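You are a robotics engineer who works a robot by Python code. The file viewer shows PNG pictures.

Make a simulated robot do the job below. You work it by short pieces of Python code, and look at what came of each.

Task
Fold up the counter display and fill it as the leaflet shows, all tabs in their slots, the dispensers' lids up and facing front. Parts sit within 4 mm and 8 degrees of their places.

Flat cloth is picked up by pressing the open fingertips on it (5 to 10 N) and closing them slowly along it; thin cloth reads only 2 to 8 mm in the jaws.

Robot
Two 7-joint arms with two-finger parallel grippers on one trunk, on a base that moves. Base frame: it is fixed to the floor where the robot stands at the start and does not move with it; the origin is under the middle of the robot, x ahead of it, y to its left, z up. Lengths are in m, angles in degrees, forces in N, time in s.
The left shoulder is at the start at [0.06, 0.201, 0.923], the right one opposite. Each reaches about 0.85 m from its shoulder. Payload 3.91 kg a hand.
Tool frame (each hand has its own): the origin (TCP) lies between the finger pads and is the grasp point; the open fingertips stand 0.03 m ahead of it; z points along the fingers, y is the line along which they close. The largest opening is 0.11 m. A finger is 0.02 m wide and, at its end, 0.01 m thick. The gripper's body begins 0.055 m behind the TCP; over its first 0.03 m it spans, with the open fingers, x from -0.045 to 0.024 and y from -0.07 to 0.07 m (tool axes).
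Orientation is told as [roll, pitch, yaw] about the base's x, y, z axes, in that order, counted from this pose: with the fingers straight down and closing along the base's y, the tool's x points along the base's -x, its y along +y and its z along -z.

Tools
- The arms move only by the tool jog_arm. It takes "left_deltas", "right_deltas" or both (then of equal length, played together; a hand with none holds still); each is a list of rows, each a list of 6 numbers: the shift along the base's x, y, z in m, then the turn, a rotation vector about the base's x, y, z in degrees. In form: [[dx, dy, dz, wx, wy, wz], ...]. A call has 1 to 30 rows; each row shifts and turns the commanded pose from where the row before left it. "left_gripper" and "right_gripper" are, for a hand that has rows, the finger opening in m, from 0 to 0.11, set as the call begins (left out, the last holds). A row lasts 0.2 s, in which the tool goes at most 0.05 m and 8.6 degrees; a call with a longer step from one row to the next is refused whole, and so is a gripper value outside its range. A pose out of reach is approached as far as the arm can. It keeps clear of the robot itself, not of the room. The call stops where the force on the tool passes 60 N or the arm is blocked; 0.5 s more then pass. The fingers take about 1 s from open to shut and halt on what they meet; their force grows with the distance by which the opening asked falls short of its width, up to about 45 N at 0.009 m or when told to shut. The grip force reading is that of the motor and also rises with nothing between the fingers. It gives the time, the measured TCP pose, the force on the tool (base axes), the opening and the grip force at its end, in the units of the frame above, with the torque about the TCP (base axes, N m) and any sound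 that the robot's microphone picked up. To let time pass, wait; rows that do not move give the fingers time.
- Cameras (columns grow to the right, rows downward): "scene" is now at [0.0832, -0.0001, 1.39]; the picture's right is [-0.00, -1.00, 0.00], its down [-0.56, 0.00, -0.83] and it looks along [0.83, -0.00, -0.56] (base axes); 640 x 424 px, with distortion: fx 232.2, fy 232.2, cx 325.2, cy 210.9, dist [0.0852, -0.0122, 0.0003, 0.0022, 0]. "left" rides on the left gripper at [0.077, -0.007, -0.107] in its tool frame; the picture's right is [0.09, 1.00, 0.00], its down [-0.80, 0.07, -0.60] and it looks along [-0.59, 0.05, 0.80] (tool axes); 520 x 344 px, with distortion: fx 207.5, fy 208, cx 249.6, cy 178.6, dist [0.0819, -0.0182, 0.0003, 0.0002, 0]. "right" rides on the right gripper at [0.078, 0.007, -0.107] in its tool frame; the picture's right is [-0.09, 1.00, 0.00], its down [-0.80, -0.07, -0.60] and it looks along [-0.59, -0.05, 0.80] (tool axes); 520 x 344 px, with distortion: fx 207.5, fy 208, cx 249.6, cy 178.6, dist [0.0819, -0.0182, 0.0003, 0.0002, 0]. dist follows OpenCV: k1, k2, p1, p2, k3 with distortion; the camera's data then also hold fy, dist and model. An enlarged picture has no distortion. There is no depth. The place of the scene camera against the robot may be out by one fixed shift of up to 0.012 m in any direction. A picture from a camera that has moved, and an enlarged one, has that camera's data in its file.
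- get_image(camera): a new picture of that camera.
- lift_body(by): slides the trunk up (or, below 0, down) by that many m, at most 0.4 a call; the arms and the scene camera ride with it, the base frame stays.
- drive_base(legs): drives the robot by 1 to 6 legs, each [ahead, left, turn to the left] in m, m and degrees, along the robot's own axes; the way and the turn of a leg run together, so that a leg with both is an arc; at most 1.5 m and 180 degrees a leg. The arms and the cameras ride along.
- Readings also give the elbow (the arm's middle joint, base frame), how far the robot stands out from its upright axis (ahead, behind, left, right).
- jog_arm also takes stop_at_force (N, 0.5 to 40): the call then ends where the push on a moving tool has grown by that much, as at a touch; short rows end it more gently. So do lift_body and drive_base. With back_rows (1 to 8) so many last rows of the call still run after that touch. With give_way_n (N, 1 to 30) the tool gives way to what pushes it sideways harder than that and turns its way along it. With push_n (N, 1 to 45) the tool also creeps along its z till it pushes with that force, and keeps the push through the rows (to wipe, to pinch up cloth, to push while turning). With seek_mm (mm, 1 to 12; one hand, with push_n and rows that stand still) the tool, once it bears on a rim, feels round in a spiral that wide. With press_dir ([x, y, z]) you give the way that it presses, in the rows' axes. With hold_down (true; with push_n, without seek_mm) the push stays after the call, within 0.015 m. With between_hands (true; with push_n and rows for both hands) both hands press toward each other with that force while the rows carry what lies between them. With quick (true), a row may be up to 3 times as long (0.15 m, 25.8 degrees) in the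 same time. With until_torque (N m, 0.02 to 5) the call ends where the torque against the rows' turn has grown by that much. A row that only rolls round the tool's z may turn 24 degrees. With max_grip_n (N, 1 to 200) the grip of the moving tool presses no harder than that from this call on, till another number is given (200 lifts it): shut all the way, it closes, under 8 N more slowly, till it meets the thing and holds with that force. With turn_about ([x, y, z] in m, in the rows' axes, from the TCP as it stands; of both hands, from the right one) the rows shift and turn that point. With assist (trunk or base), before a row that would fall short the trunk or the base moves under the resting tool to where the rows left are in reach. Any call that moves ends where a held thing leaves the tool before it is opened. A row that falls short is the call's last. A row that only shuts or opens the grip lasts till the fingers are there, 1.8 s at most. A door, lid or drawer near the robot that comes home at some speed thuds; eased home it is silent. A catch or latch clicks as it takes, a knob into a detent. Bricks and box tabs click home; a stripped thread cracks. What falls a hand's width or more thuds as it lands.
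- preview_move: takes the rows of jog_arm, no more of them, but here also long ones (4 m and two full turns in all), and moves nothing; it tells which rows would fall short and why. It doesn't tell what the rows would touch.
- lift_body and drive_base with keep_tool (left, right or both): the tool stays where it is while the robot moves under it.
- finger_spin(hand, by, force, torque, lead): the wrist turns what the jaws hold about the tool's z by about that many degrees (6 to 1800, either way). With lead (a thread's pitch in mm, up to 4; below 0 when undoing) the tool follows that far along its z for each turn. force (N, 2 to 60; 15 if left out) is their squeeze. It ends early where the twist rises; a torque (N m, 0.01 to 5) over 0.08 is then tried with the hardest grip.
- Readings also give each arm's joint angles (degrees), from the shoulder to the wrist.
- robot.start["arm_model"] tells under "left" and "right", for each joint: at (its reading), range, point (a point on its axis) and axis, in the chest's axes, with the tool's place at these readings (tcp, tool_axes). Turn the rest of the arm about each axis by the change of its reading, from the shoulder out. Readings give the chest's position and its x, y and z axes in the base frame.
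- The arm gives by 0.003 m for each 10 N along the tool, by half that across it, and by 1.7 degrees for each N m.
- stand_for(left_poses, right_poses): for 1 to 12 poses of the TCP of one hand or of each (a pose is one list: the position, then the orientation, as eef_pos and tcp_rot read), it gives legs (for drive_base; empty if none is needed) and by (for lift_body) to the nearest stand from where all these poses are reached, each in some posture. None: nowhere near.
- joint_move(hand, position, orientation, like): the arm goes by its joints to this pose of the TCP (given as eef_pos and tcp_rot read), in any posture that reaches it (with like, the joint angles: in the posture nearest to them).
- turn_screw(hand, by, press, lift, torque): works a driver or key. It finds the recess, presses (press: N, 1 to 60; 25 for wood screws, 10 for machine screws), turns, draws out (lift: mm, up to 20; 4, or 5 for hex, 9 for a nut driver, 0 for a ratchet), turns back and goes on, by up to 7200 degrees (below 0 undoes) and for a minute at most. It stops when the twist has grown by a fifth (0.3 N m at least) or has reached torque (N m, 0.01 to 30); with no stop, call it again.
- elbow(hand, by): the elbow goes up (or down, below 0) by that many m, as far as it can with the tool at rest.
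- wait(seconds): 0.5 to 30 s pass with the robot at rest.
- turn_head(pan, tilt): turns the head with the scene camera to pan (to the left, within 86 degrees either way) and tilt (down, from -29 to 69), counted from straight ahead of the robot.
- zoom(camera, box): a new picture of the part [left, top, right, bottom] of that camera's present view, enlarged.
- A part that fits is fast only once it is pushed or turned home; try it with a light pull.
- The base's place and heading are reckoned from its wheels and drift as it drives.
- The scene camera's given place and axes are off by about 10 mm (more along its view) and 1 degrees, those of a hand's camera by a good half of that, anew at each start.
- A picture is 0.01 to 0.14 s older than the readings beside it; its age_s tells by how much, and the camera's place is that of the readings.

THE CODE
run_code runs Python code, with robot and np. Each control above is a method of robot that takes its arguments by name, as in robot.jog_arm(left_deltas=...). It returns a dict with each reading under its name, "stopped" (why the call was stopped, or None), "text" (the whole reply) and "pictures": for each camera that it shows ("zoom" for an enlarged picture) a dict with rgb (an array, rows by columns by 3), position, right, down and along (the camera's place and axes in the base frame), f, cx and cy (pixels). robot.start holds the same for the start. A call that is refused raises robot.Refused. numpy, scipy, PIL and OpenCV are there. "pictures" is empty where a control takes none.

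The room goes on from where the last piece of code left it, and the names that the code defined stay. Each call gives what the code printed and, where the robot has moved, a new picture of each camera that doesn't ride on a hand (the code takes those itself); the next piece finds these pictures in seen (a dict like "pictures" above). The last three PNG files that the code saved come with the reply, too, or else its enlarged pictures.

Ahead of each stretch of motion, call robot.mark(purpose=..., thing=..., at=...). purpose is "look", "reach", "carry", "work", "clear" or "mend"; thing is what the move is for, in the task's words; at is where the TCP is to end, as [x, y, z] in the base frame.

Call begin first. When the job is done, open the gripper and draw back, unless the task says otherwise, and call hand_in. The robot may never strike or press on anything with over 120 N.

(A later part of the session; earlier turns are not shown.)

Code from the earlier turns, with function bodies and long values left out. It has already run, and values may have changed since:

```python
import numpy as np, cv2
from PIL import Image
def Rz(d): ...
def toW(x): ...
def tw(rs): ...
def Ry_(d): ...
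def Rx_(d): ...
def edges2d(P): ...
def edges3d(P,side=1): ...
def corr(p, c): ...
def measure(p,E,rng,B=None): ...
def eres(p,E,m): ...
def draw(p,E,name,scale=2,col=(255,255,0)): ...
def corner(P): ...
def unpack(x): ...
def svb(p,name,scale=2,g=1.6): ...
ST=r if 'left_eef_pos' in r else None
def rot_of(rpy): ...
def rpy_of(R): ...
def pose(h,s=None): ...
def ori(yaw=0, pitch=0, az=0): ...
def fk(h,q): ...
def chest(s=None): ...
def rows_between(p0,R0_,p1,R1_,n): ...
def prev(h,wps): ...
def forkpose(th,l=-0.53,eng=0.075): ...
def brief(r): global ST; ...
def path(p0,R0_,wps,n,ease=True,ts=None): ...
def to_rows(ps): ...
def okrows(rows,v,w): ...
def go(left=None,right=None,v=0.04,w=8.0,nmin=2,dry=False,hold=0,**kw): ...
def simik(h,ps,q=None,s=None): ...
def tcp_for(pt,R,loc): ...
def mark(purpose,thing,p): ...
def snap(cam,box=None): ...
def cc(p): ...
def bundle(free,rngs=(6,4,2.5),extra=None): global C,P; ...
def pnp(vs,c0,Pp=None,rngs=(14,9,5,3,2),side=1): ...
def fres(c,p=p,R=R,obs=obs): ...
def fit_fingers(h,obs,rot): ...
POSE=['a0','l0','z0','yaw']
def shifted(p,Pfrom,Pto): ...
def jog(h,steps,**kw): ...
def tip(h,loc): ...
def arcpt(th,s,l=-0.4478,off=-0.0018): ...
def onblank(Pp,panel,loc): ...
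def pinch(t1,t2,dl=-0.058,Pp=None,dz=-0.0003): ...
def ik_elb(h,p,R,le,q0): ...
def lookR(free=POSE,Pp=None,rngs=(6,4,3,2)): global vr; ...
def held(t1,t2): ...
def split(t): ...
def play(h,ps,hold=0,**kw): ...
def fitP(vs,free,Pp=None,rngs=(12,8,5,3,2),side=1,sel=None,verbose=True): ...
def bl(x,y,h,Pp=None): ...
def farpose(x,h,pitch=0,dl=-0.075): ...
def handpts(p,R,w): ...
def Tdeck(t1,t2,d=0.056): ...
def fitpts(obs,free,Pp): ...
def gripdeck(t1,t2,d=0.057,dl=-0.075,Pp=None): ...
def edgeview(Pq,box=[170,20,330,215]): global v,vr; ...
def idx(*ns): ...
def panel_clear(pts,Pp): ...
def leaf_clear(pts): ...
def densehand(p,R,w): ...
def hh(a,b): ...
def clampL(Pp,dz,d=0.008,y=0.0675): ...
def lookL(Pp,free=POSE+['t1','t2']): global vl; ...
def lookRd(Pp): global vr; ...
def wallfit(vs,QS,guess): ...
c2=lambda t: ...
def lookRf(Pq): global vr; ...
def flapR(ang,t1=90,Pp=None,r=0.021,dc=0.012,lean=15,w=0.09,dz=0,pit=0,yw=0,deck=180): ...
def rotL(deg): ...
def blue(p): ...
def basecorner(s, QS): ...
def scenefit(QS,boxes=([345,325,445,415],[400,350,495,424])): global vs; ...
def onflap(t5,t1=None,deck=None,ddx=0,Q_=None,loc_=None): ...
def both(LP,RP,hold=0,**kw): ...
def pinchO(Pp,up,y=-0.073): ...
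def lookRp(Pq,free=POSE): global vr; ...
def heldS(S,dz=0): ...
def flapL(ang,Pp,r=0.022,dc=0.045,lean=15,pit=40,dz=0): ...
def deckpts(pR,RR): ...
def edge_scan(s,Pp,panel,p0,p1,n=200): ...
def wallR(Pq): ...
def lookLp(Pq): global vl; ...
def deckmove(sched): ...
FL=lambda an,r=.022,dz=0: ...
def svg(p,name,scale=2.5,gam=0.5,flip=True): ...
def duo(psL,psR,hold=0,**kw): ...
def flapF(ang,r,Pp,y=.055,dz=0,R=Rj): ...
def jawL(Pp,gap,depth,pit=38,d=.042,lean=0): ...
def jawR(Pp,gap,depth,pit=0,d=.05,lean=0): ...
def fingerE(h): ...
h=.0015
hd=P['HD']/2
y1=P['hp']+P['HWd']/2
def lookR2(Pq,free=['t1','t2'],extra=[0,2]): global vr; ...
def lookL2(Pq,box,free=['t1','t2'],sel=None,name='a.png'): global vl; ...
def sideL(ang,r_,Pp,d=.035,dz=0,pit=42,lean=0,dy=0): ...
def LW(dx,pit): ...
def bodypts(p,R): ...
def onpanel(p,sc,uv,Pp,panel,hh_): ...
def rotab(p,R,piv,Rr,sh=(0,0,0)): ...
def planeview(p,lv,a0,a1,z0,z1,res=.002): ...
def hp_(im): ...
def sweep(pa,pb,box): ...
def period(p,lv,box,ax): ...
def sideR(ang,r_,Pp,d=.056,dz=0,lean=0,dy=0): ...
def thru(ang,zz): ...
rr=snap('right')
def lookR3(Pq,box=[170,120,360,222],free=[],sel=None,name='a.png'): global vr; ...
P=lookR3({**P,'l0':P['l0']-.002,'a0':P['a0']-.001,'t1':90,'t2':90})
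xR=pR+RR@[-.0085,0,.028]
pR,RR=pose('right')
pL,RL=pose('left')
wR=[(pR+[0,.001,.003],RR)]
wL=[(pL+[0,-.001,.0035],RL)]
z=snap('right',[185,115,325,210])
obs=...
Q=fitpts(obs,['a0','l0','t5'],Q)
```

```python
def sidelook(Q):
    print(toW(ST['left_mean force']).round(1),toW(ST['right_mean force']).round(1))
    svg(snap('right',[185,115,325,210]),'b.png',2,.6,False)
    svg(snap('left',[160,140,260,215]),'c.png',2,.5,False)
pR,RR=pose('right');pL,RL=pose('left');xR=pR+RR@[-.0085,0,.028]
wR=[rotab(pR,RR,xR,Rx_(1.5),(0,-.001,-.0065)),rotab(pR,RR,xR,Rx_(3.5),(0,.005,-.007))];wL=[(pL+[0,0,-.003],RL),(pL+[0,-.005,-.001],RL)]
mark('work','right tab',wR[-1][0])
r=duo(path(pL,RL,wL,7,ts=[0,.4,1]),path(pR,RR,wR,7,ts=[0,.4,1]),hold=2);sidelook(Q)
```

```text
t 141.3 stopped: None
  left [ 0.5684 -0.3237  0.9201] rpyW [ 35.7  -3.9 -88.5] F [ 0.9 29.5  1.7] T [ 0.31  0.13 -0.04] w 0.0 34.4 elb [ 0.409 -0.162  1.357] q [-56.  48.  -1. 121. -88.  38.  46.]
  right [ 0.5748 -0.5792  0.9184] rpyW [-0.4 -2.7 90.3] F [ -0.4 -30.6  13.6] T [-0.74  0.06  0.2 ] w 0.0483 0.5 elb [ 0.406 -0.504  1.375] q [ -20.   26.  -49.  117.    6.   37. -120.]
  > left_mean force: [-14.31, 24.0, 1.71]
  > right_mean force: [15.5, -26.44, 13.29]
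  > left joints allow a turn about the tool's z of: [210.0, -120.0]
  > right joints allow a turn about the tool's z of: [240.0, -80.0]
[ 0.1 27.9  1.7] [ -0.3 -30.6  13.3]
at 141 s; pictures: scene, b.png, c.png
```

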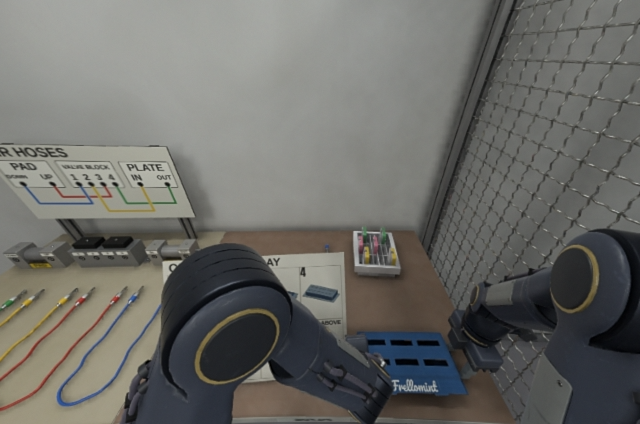

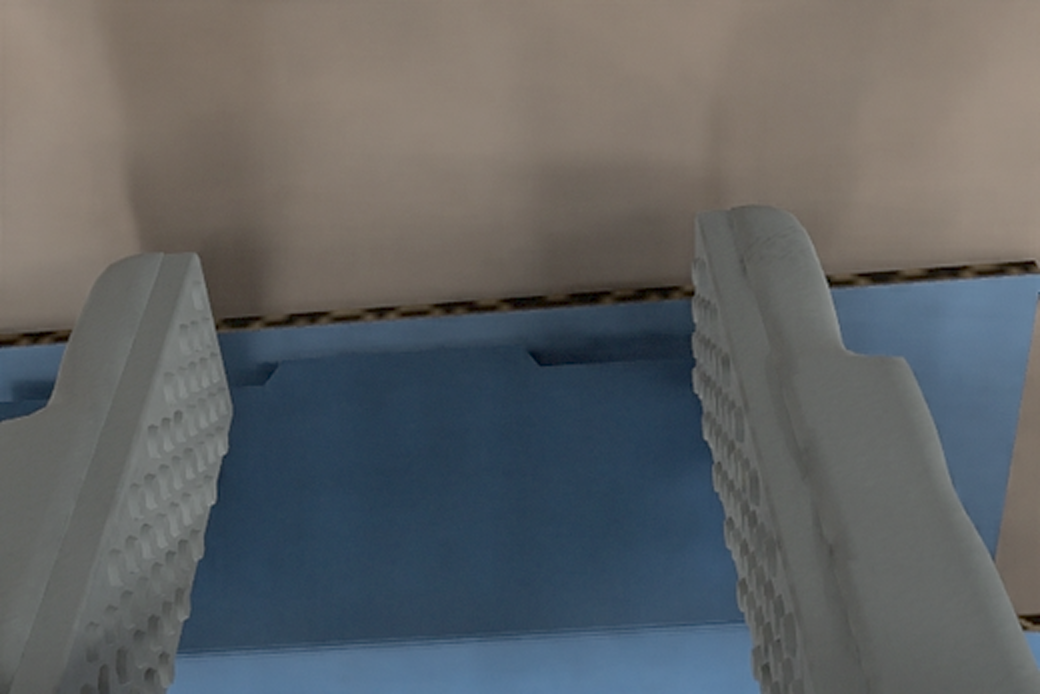

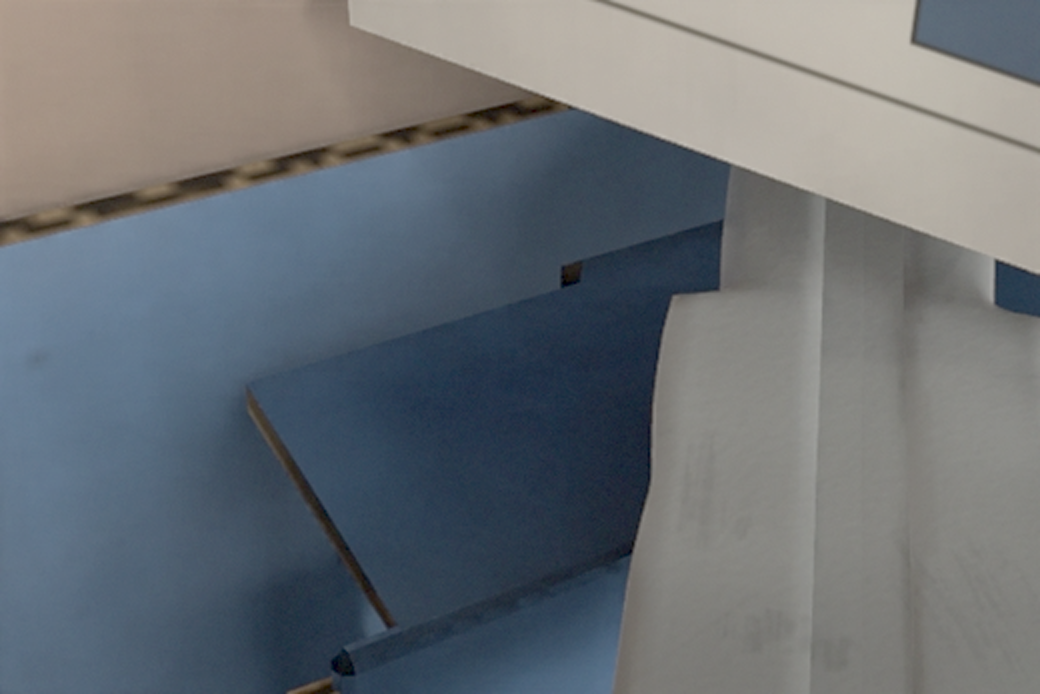

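```python
zE=snap('left',[160,140,260,215])
pR,RR=pose('right');pL,RL=pose('left');piv=np.array([.585,pL[1]-.01,.913])
wL=[rotab(pL,RL,piv,Rx_(1.5)@Rz(-7),(0,.001,.0005))]
print(leaf_clear(densehand(pL,RL,0)),leaf_clear(densehand(*wL[0],0)))
mark('work','right tab',pR)
r=duo(path(pL,RL,wL,5),None,hold=2);sidelook(Q)
```

```text
0.0103 0.0074
t 143.0 stopped: None
  left [ 0.569  -0.3273  0.922 ] rpyW [ 35.9  -2.7 -95.7] F [ 1.1 11.6  0.6] T [0.19 0.01 0.21] w 0.0 34.2 elb [ 0.41  -0.156  1.361] q [-55.  47.  -1. 122. -93.  35.  42.]
  right [ 0.5737 -0.5697  0.9137] rpyW [ 0.  -4.5 90.5] F [ -1.3 -11.6   1.6] T [-0.02  0.04  0.08] w 0.0483 0.3 elb [ 0.407 -0.512  1.375] q [ -19.   26.  -47.  118.    8.   37. -121.]
  > left_mean force: [-5.34, 10.62, -0.19]
  > right_mean force: [5.65, -10.42, 2.06]
  > left joints allow a turn about the tool's z of: [210.0, -130.0]
[ 0.9 11.9 -0.2] [ -0.5 -11.8   2.1]
at 143 s; pictures: scene, b.png, c.png
```

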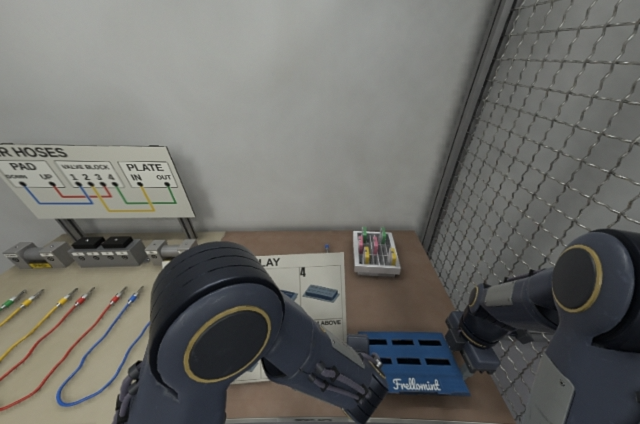

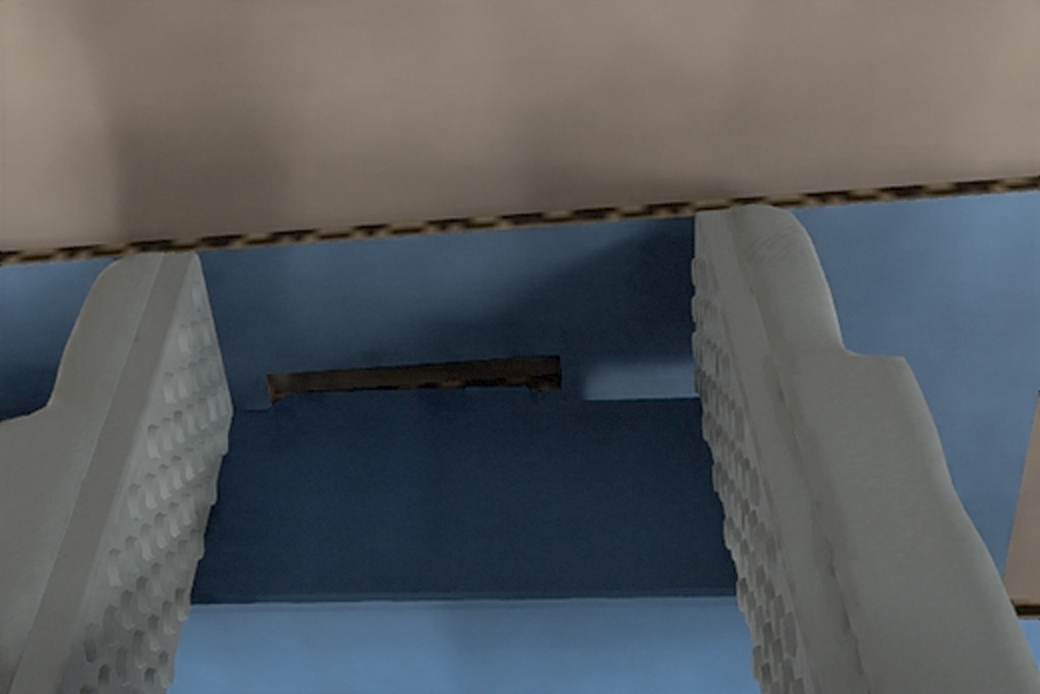

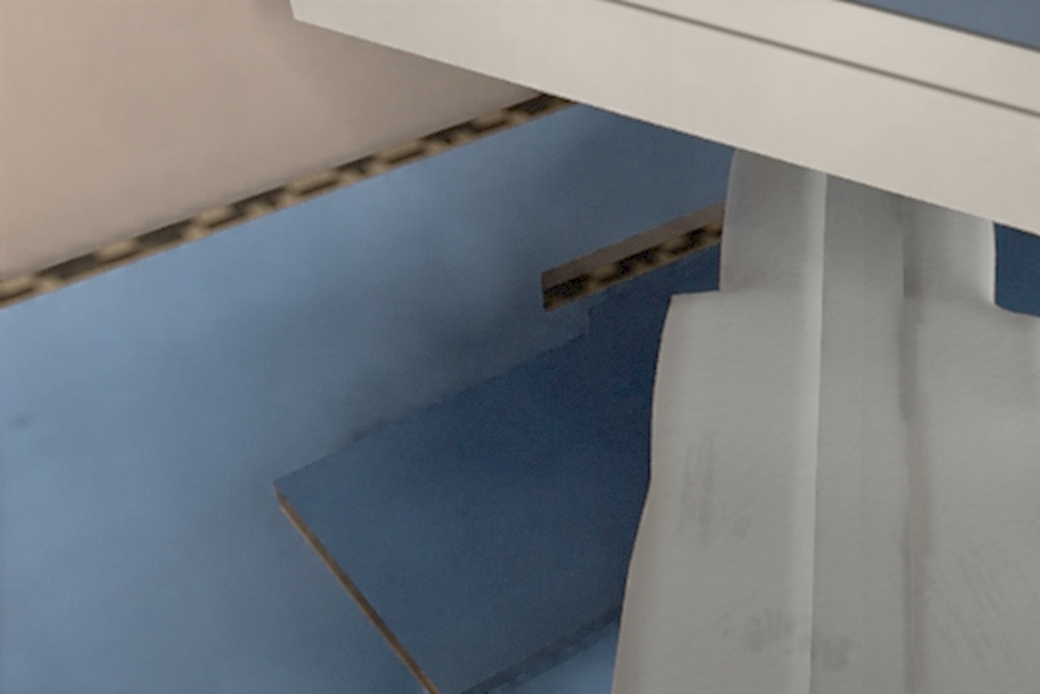

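```python
zr=snap('right',[160,115,370,225]);svg(zr,'a.png',2.5,.6,False)
zl=snap('left',[125,135,300,228]);svg(zl,'b.png',2.5,.55,False)
zs=snap('scene',[350,320,480,410]);svb(zs,'c.png',2,1.4)
```

```text
at 143 s; pictures: a.png, b.png, c.png
```

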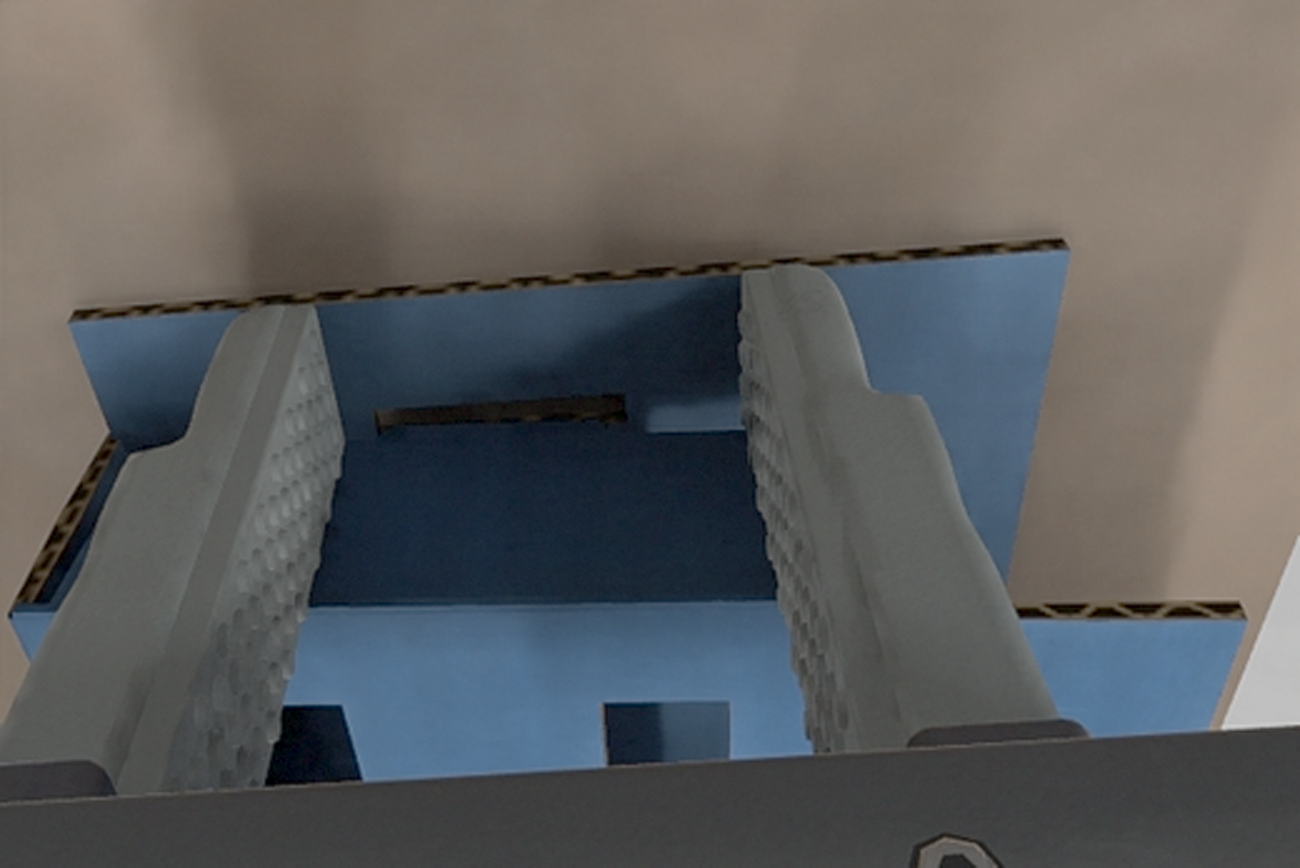

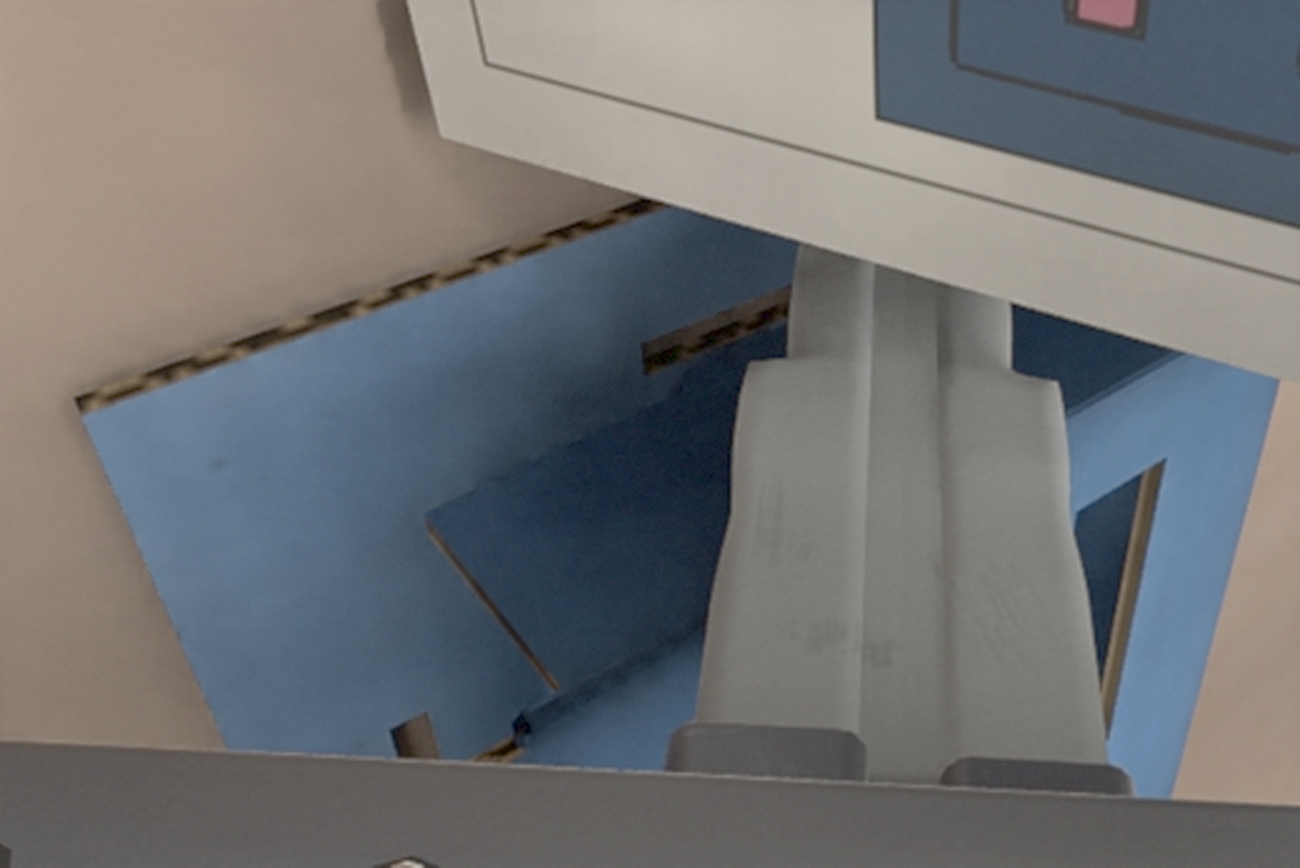

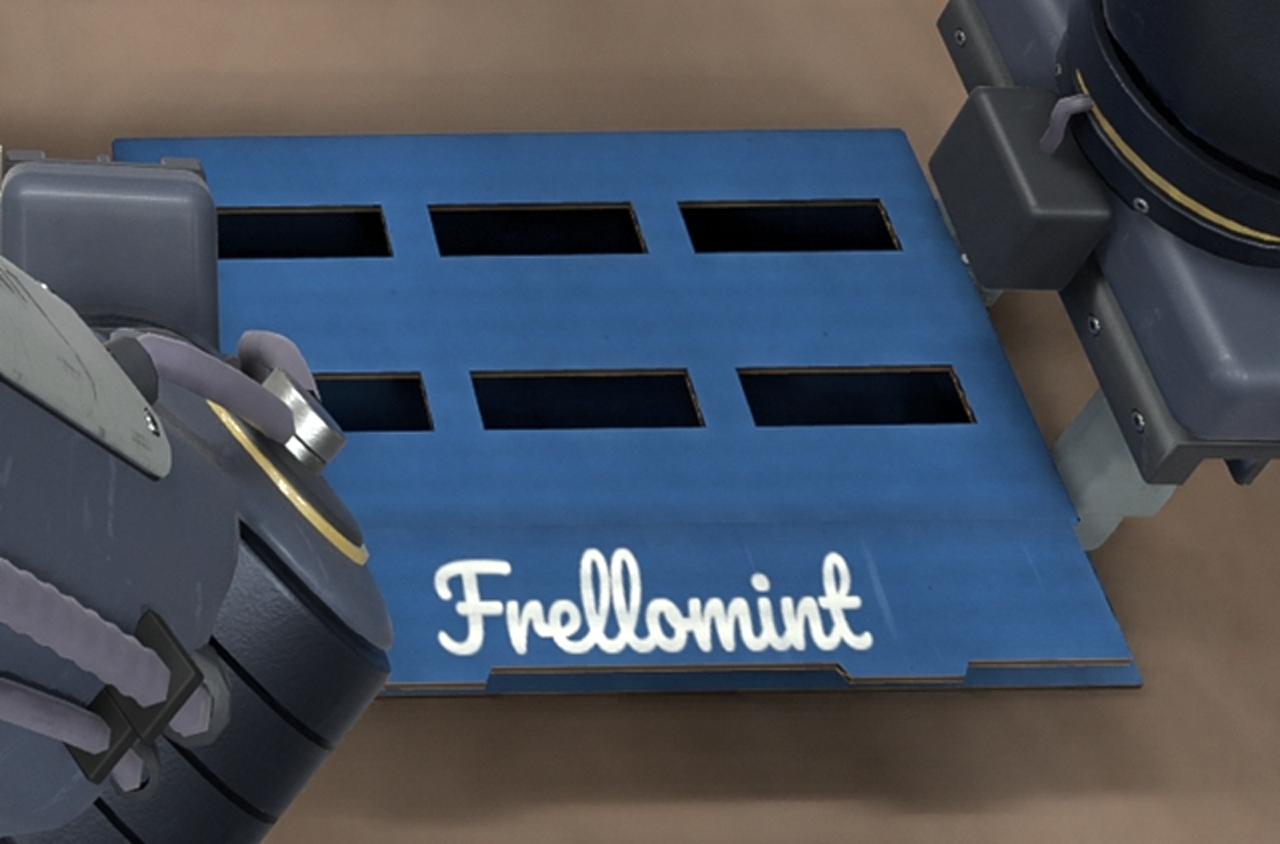

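```python
sa,SL,ss,SW=P['sa'],P['SL'],P['ss'],P['SW']
obs=[(zr,2.5,*x) for x in [('base',[-P['BD'],-P['BW']/2,h],[1070,249]),('base',[0,-P['BW']/2,h],[68,322]),('base',[-sa-SL/2,-ss-SW/2,h],[626,394]),('base',[-sa+SL/2,-ss-SW/2,h],[373,410]),
('R',[.0133,-.0332,-h],[603,422]),('R',[-.0133,-.0332,-h],[388,426]),('deck',[P['h2']-hd,-y1,-h],[601,703]),('deck',[P['h2']+hd,-y1,-h],[729,702]),('deck',[P['h1']+hd,-y1,-h],[342,705]),('front',[P['FH'],-P['FW']/2,-h],[1248,619]),('deck',[0,-P['DW']/2,-h],[8,614])]]
Q=fitpts(obs,POSE+['t1','t2','t5'],{**Q,'t1':85,'t2':90,'t5':92})
obs=[(zl,2.5,*x) for x in [('base',[-P['BD'],P['BW']/2,h],[82,414]),('base',[-sa-SL/2,ss+SW/2,h],[641,342]),('base',[-sa-SL/2,ss-SW/2,h],[644,376]),('base',[-P['sf']+SW/2,P['sl']+SL/2,h],[426,711]),('base',[-P['sf']-SW/2,P['sl']+SL/2,h],[390,730]),
('L',[.0133,.0332,-h],[683,372]),('L',[P['SD']/2,P['FH'],-h],[425,515]),('deck',[P['h1']-hd,y1,-h],[1166,458]),('deck',[P['h1']+hd,y1,-h],[1076,512])]]
QL=fitpts(obs,POSE+['t4'],{**Q,'t4':95})
for Pp,pn,g in((QL,'L',1),(Q,'R',-1)):
  for s_ in(-.0133,.0133): print(pn,(Rz(-Pp['yaw'])@(onblank(Pp,pn,[s_,g*.0332,0])[0]-[Pp['a0'],Pp['l0'],Pp['z0']])).round(4))
print(-sa+SL/2,-sa-SL/2,ss)
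```

```text
{'a0': np.float64(0.6296), 'l0': np.float64(-0.4479), 'z0': np.float64(0.8806), 'yaw': np.float64(-0.0202), 't1': np.float64(84.8248), 't2': np.float64(91.2803), 't5': np.float64(94.7322)} [ 2.   0.6 -1.6 -2.4 -1.4  0.1  0.8  0.5 -2.8 -0.7  4.5  0.1 -2.2 -0.8
 -1.1  0.  -2.  -2.4  0.8  0.4  3.1  4.3]
{'a0': np.float64(0.626), 'l0': np.float64(-0.4492), 'z0': np.float64(0.8827), 'yaw': np.float64(-0.6305), 't4': np.float64(97.4569)} [ 2.  -3.4  2.4  3.   2.6  0.5  2.2  1.4  0.8  0.3 -3.7  1.7 -6.9  0.7
 -0.2 -1.6  1.1 -1.8]
L [-0.0361  0.1056 -0.0002]
L [-0.0626  0.1056  0.0016]
R [-0.0361 -0.1072 -0.0004]
R [-0.0626 -0.1072  0.0014]
-0.03425735379872204 -0.06588915876989407 0.10942353774198349
at 143 s; pictures: none, as the robot has not moved
```

```python
pR,RR=pose('right');pL,RL=pose('left')
wL=[rotab(pL,RL,np.array([.583,pL[1]-.01,.916]),Rx_(1.6)@Rz(3.5),(0,0,-.0015))]
wR=[rotab(pR,RR,np.array([pR[0],pR[1]+.01,.916]),Rx_(-3.5),(0,0,0))]
mark('work','side tabs',wR[0][0])
r=duo(path(pL,RL,wL,5),path(pR,RR,wR,5),hold=2);print(toW(ST['left_mean force']).round(1),toW(ST['right_mean force']).round(1))
zr=snap('right',[160,115,370,225]);svg(zr,'a.png',2.5,.6,False)
zl=snap('left',[125,135,300,228]);svg(zl,'b.png',2.5,.55,False)
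```

```text
t 144.4 stopped: None
  left [ 0.5675 -0.3292  0.9207] rpyW [ 35.8  -1.4 -92.7] F [ 1.7 13.3  1.4] T [ 0.11  0.04 -0.01] w 0.0 34.0 elb [ 0.408 -0.164  1.36 ] q [-56.  48.  -1. 120. -88.  37.  41.]
  right [ 0.5723 -0.571   0.9152] rpyW [-0.2 -0.8 90.3] F [ -0.3 -14.9  -0.3] T [ 0.01 -0.03  0.17] w 0.0483 0.1 elb [ 0.407 -0.494  1.378] q [ -23.   27.  -50.  119.    5.   35. -116.]
  > left_mean force: [-6.62, 11.78, 0.47]
  > right_mean force: [6.87, -12.19, -0.45]
  > left joints allow a turn about the tool's z of: [210.0, -130.0]
  > right joints allow a turn about the tool's z of: [210.0, -80.0]
[ 0.4 13.5  0.5] [ -0.4 -14.   -0.4]
at 144 s; pictures: scene, a.png, b.png
```

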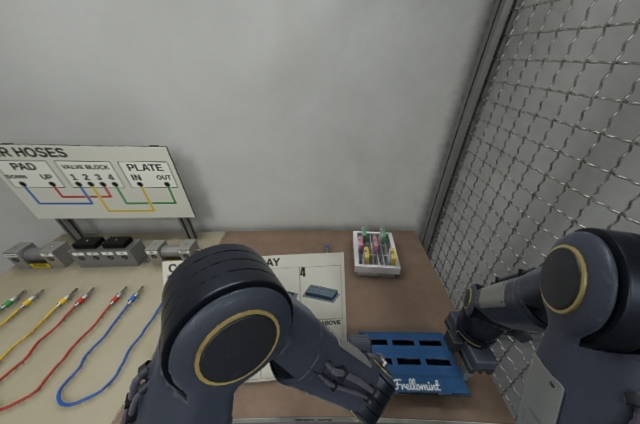

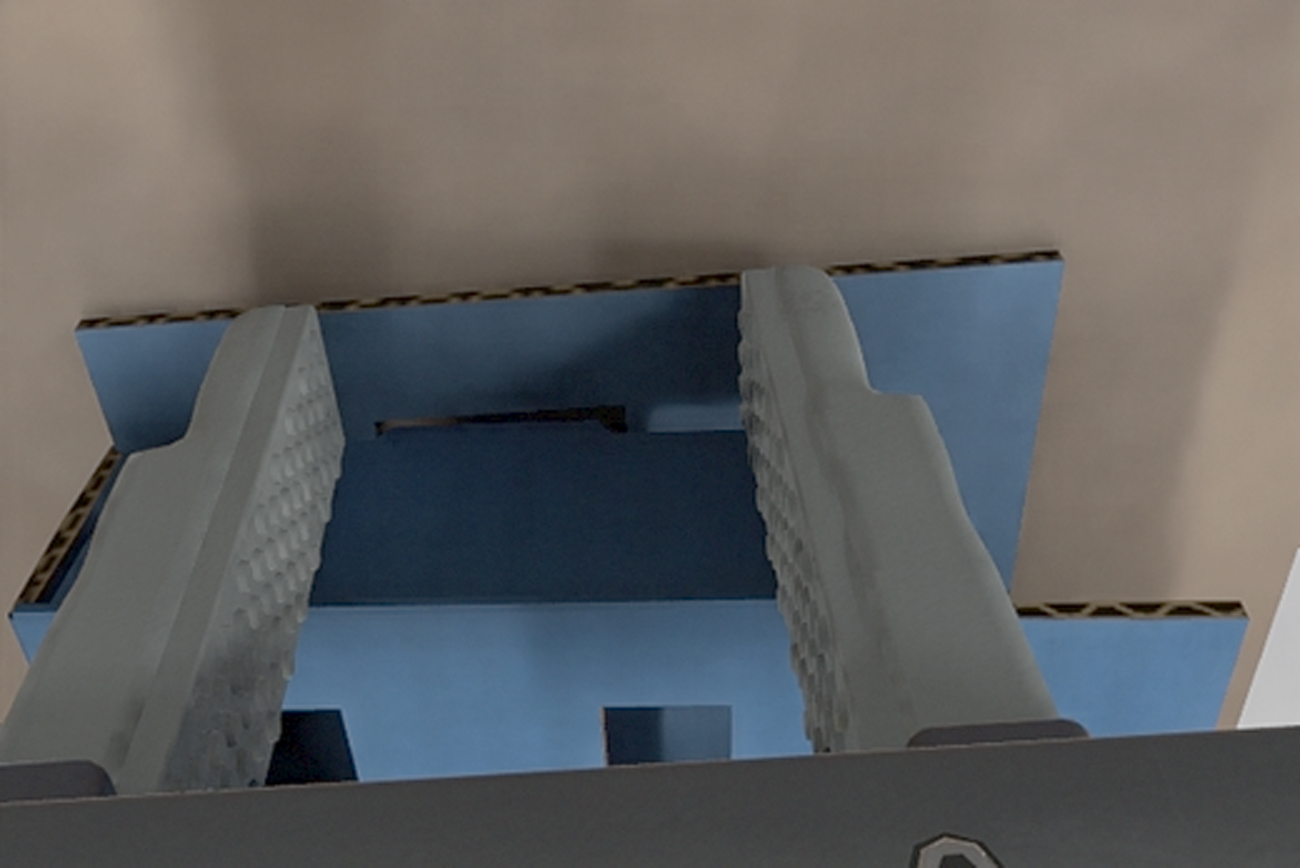

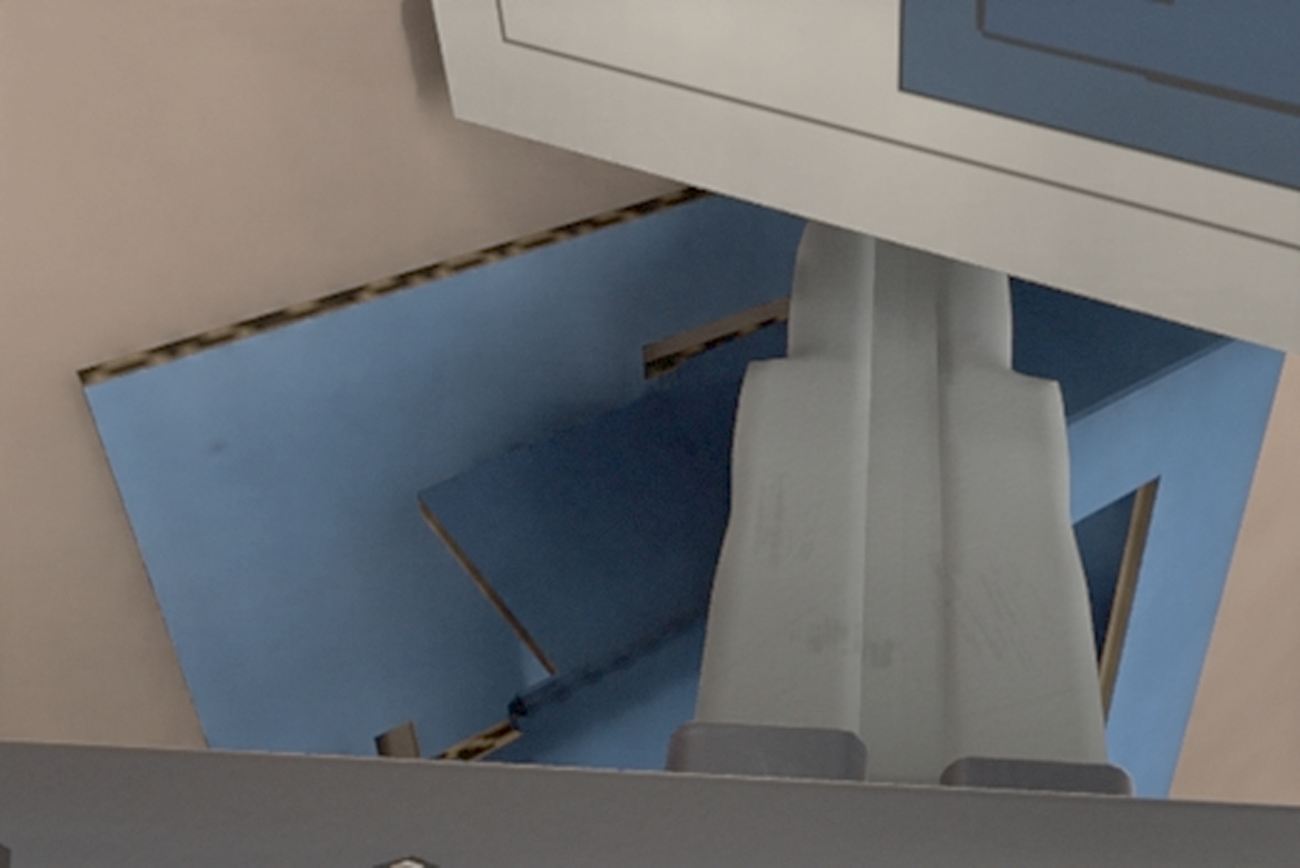

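```python
obs=[(zr,2.5,*x) for x in [('base',[-P['BD'],-P['BW']/2,h],[1064,260]),('base',[0,-P['BW']/2,h],[75,331]),('base',[-sa-SL/2,-ss-SW/2,h],[626,404]),('base',[-sa+SL/2,-ss-SW/2,h],[373,421]),
('R',[.0133,-.0332,-h],[600,421]),('R',[-.0133,-.0332,-h],[385,427]),('deck',[P['h2']-hd,-y1,-h],[601,707]),('deck',[P['h2']+hd,-y1,-h],[731,705]),('deck',[P['h1']+hd,-y1,-h],[340,709]),('front',[P['FH'],-P['FW']/2,-h],[1250,618]),('deck',[0,-P['DW']/2,-h],[8,614])]]
Q=fitpts(obs,POSE+['t1','t2','t5'],Q)
obs=[(zl,2.5,*x) for x in [('base',[-P['BD'],P['BW']/2,h],[85,386]),('base',[-sa-SL/2,ss+SW/2,h],[642,346]),('base',[-sa-SL/2,ss-SW/2,h],[644,381]),('base',[-P['sf']+SW/2,P['sl']+SL/2,h],[411,721]),('base',[-P['sf']-SW/2,P['sl']+SL/2,h],[373,738]),
('L',[P['SD']/2,P['FH'],-h],[417,493]),('deck',[P['h1']-hd,y1,-h],[1161,476]),('deck',[P['h1']+hd,y1,-h],[1071,526])]]
QL=fitpts(obs,POSE+['t4'],{**Q,'t4':95})
for Pp,pn,g in((QL,'L',1),(Q,'R',-1)):
  for s_ in(-.0133,.0133): print(pn,(Rz(-Pp['yaw'])@(onblank(Pp,pn,[s_,g*.0332,0])[0]-[Pp['a0'],Pp['l0'],Pp['z0']])).round(4))
svg(snap('left',[200,155,245,185]),'a.png',2,.45,False)
```

```text
{'a0': np.float64(0.6289), 'l0': np.float64(-0.4493), 'z0': np.float64(0.8828), 'yaw': np.float64(-0.3675), 't1': np.float64(85.0308), 't2': np.float64(91.1434), 't5': np.float64(91.4581)} [ 2.   0.1 -2.5 -3.  -1.8  2.2  2.1  1.1 -0.3 -0.4  6.9 -0.9 -2.9 -0.7
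 -3.   0.9 -2.1 -1.8  0.5 -1.5  1.9  3.9]
{'a0': np.float64(0.6256), 'l0': np.float64(-0.4512), 'z0': np.float64(0.8812), 'yaw': np.float64(-0.6728), 't4': np.float64(93.9649)} [ 0.8 -1.2  2.5  2.5  2.1  0.2  0.9 -0.8  0.5 -0.9 -6.2  1.2 -1.1 -0.2
  1.1 -0.8]
L [-0.0362  0.1076 -0.0004]
L [-0.0627  0.1076  0.0013]
R [-0.0362 -0.109  -0.0005]
R [-0.0627 -0.109   0.0013]
at 144 s; pictures: a.png
```

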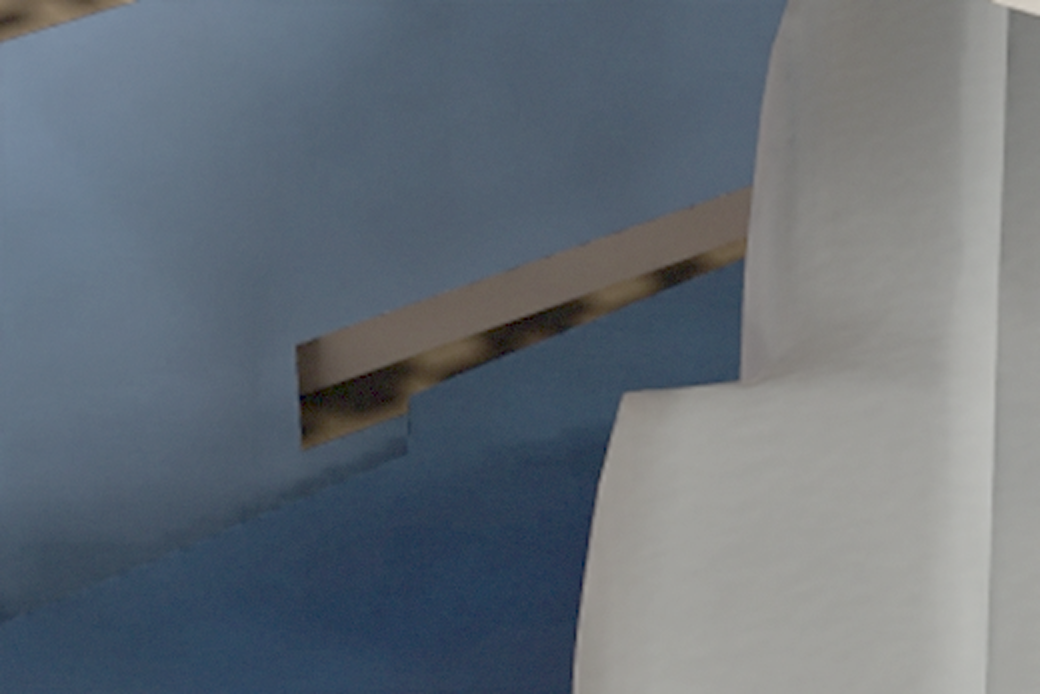

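```python
pR,RR=pose('right');pL,RL=pose('left')
l1=rotab(pL,RL,np.array([.575,pL[1]-.01,.916]),Rx_(2.7),(0,.001,-.0005));l2=(l1[0]+[-.0015,.001,-.0035],l1[1])
r1=rotab(pR,RR,np.array([pR[0],pR[1]+.01,.916]),Rx_(-.5),(0,0,-.0005));r2=rotab(*r1,np.array([Q['a0'],0,.8815]),Ry_(-1.3),(-.0005,0,-.0005))
print(r2[0]-pR)
mark('work','side tabs',r2[0])
r=duo(path(pL,RL,[l1],4)+path(*l1,[l2],4)[1:],path(pR,RR,[r1],4)+path(*r1,[r2],4)[1:],hold=2);print(toW(ST['left_mean force']).round(1),toW(ST['right_mean force']).round(1))
zr=snap('right',[160,115,370,225]);svg(zr,'a.png',2.5,.6,False)
zl=snap('left',[125,135,300,228]);svg(zl,'b.png',2.5,.55,False)
```

```text
[ 0.0003 -0.      0.0004]
t 146.5 stopped: None
  left [ 0.5669 -0.328   0.9203] rpyW [ 35.8   0.9 -92.6] F [ 1.1 13.3  5.7] T [ 0.04 -0.05  0.04] w 0.0 34.0 elb [ 0.41  -0.169  1.353] q [-56.  49.  -0. 119. -85.  39.  38.]
  right [ 0.573  -0.5701  0.9149] rpyW [ 0.4 -0.3 90.6] F [ -0.9 -15.1  -0.3] T [-0.01 -0.34  0.16] w 0.0483 0.8 elb [ 0.414 -0.493  1.373] q [ -24.   28.  -50.  119.    4.   36. -116.]
  > left_mean force: [-5.63, 12.41, 5.47]
  > right_mean force: [7.38, -13.44, 0.02]
  > left joints allow a turn about the tool's z of: [210.0, -160.0]
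  > right joints allow a turn about the tool's z of: [200.0, -90.0]
[ 1.6 13.5  5.5] [ -0.6 -15.3   0. ]
at 147 s; pictures: scene, a.png, b.png
```

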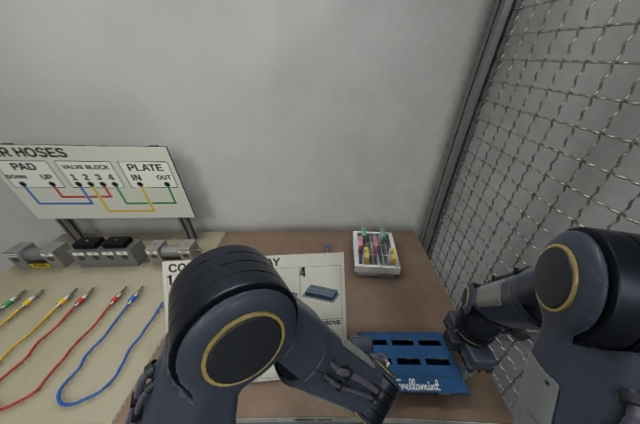

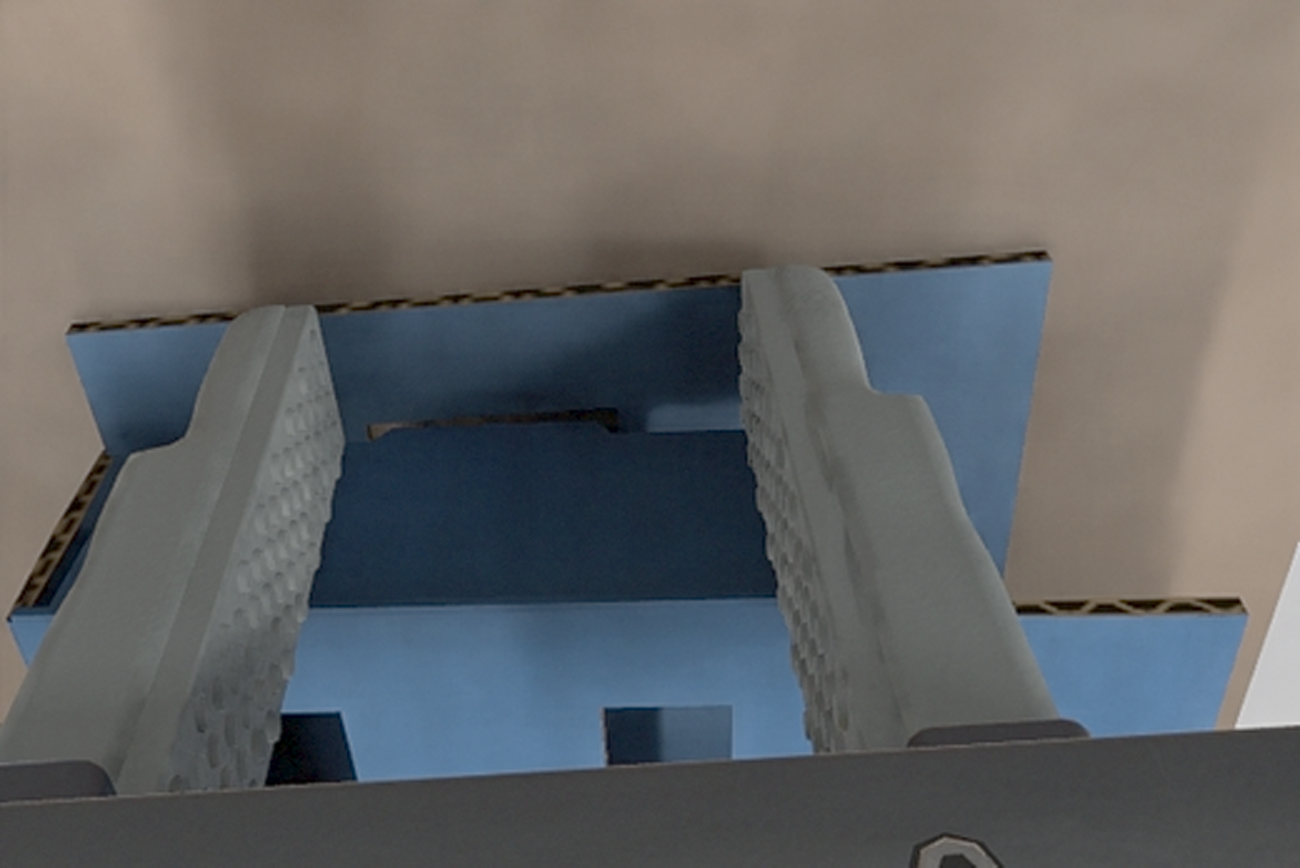

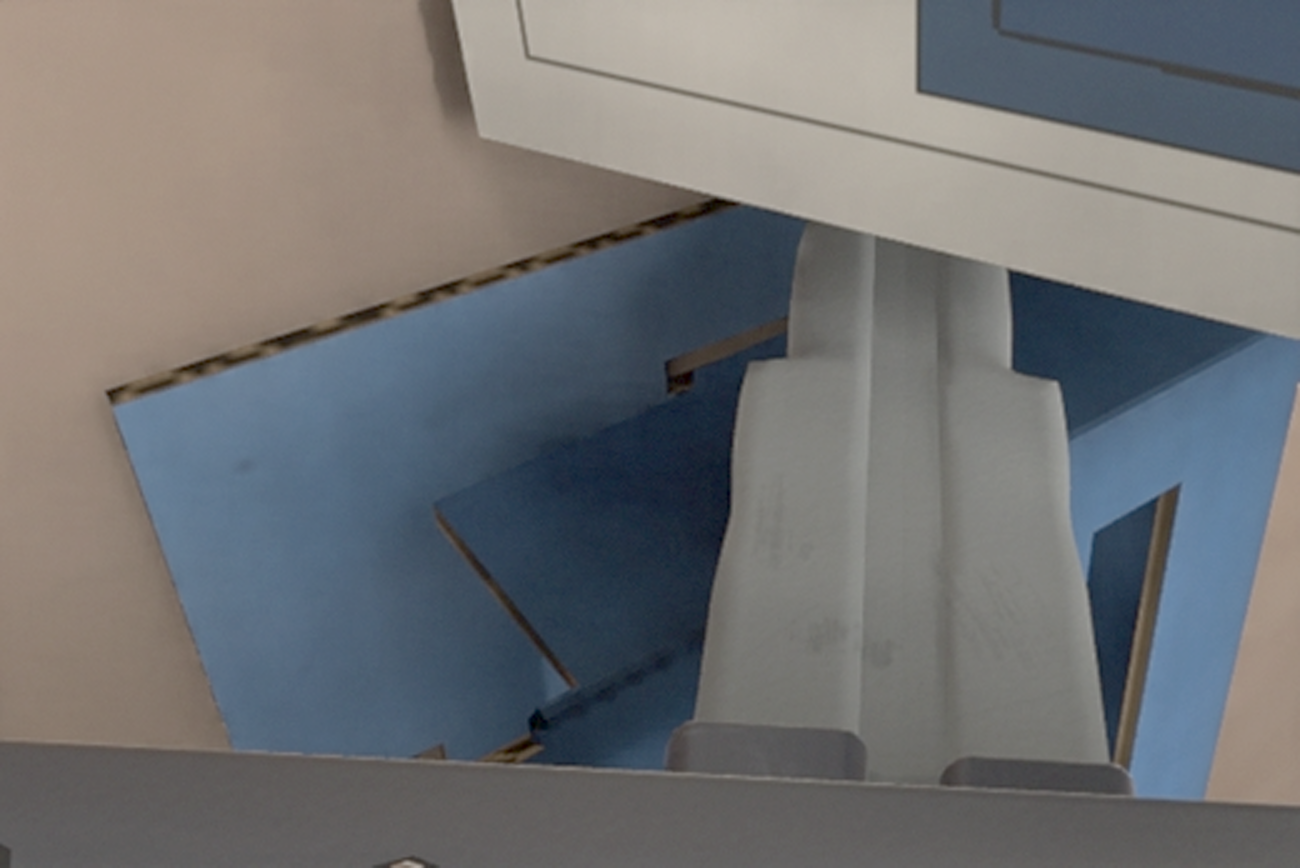

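```python
obs=[(zr,2.5,*x) for x in [('base',[-P['BD'],-P['BW']/2,h],[1053,259]),('base',[0,-P['BW']/2,h],[66,335]),('base',[-sa-SL/2,-ss-SW/2,h],[617,406]),('base',[-sa+SL/2,-ss-SW/2,h],[364,424]),
('R',[.0133,-.0332,-h],[599,421]),('R',[-.0133,-.0332,-h],[386,429]),('deck',[P['h2']-hd,-y1,-h],[602,708]),('deck',[P['h2']+hd,-y1,-h],[732,705]),('deck',[P['h1']+hd,-y1,-h],[340,712]),('front',[P['FH'],-P['FW']/2,-h],[1249,614]),('deck',[0,-P['DW']/2,-h],[7,619])]]
Q=fitpts(obs,POSE+['t1','t2','t5'],Q)
obs=[(zl,2.5,*x) for x in [('base',[-P['BD'],P['BW']/2,h],[112,406]),('base',[-sa-SL/2,ss+SW/2,h],[664,361]),('base',[-sa-SL/2,ss-SW/2,h],[666,396]),
('L',[P['SD']/2,P['FH'],-h],[434,502]),('deck',[P['h1']-hd,y1,-h],[1182,483]),('deck',[P['h1']+hd,y1,-h],[1093,533])]]
QL=fitpts(obs,POSE+['t4'],{**Q,'t4':92})
ok=True
for Pp,pn,g in((QL,'L',1),(Q,'R',-1)):
  for s_ in(-.0133,.0133):
    v=Rz(-Pp['yaw'])@(onblank(Pp,pn,[s_,g*.0332,0])[0]-[Pp['a0'],Pp['l0'],Pp['z0']]);print(pn,v.round(4));ok&=abs(abs(v[1])-ss)<.0009
if ok:
    pR,RR=pose('right');pL,RL=pose('left')
    r2=rotab(pR,RR,np.array([Q['a0'],0,.9133]),Ry_(2.3),(0,-.001,0));print(r2[0]-pR,densehand(*r2,.048)[:,2].min())
    l2=(pL+[.0005,.002,-.002],RL)
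    mark('work','side tabs',r2[0])
    r=duo(path(pL,RL,[l2],4),path(pR,RR,[r2],4),hold=2);print(toW(ST['left_mean force']).round(1),toW(ST['right_mean force']).round(1))
    zr=snap('right',[160,115,370,225]);svg(zr,'a.png',2.5,.6,False)
    zl=snap('left',[125,135,300,228]);svg(zl,'b.png',2.5,.55,False)
```

```text
{'a0': np.float64(0.6308), 'l0': np.float64(-0.4464), 'z0': np.float64(0.8834), 'yaw': np.float64(0.1673), 't1': np.float64(86.5034), 't2': np.float64(89.5343), 't5': np.float64(91.0918)} [ 0.8  0.3 -2.5 -2.7 -1.3  1.8  3.   1.2 -0.6  0.3  4.3 -1.1 -2.5 -0.6
 -2.4  1.  -1.5 -1.9  1.2 -1.4  2.   3.1]
{'a0': np.float64(0.6258), 'l0': np.float64(-0.449), 'z0': np.float64(0.8817), 'yaw': np.float64(-0.0303), 't4': np.float64(90.9965)} [ 2.2 -1.   2.3  1.8  2.7 -0.1 -6.7  1.3 -1.  -1.5  0.8 -0.5]
L [-0.0371  0.1093 -0.0004]
L [-0.0636  0.1093  0.0015]
R [-0.0371 -0.1093 -0.0004]
R [-0.0636 -0.1093  0.0015]
[-0.     -0.001  -0.0023] 0.8814224674578174
t 147.8 stopped: None
  left [ 0.5677 -0.3292  0.916 ] rpyW [ 35.8   0.8 -92.7] F [0.7 8.2 3.9] T [ 0.03 -0.05  0.02] w 0.0 33.8 elb [ 0.411 -0.171  1.354] q [-56.  49.  -1. 120. -86.  39.  39.]
  right [ 0.5738 -0.5703  0.9139] rpyW [-1.2 -0.5 90.6] F [-0.5 -8.1  1.7] T [-0.06 -0.27  0.1 ] w 0.0483 0.2 elb [ 0.407 -0.499  1.375] q [ -23.   27.  -50.  120.    4.   33. -117.]
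  > left_mean force: [-3.27, 7.39, 3.94]
  > right_mean force: [4.83, -7.64, 1.9]
  > left joints allow a turn about the tool's z of: [210.0, -160.0]
  > right joints allow a turn about the tool's z of: [210.0, -90.0]
[1.  8.  3.9] [ 0.2 -9.   1.9]
at 148 s; pictures: scene, a.png, b.png
```

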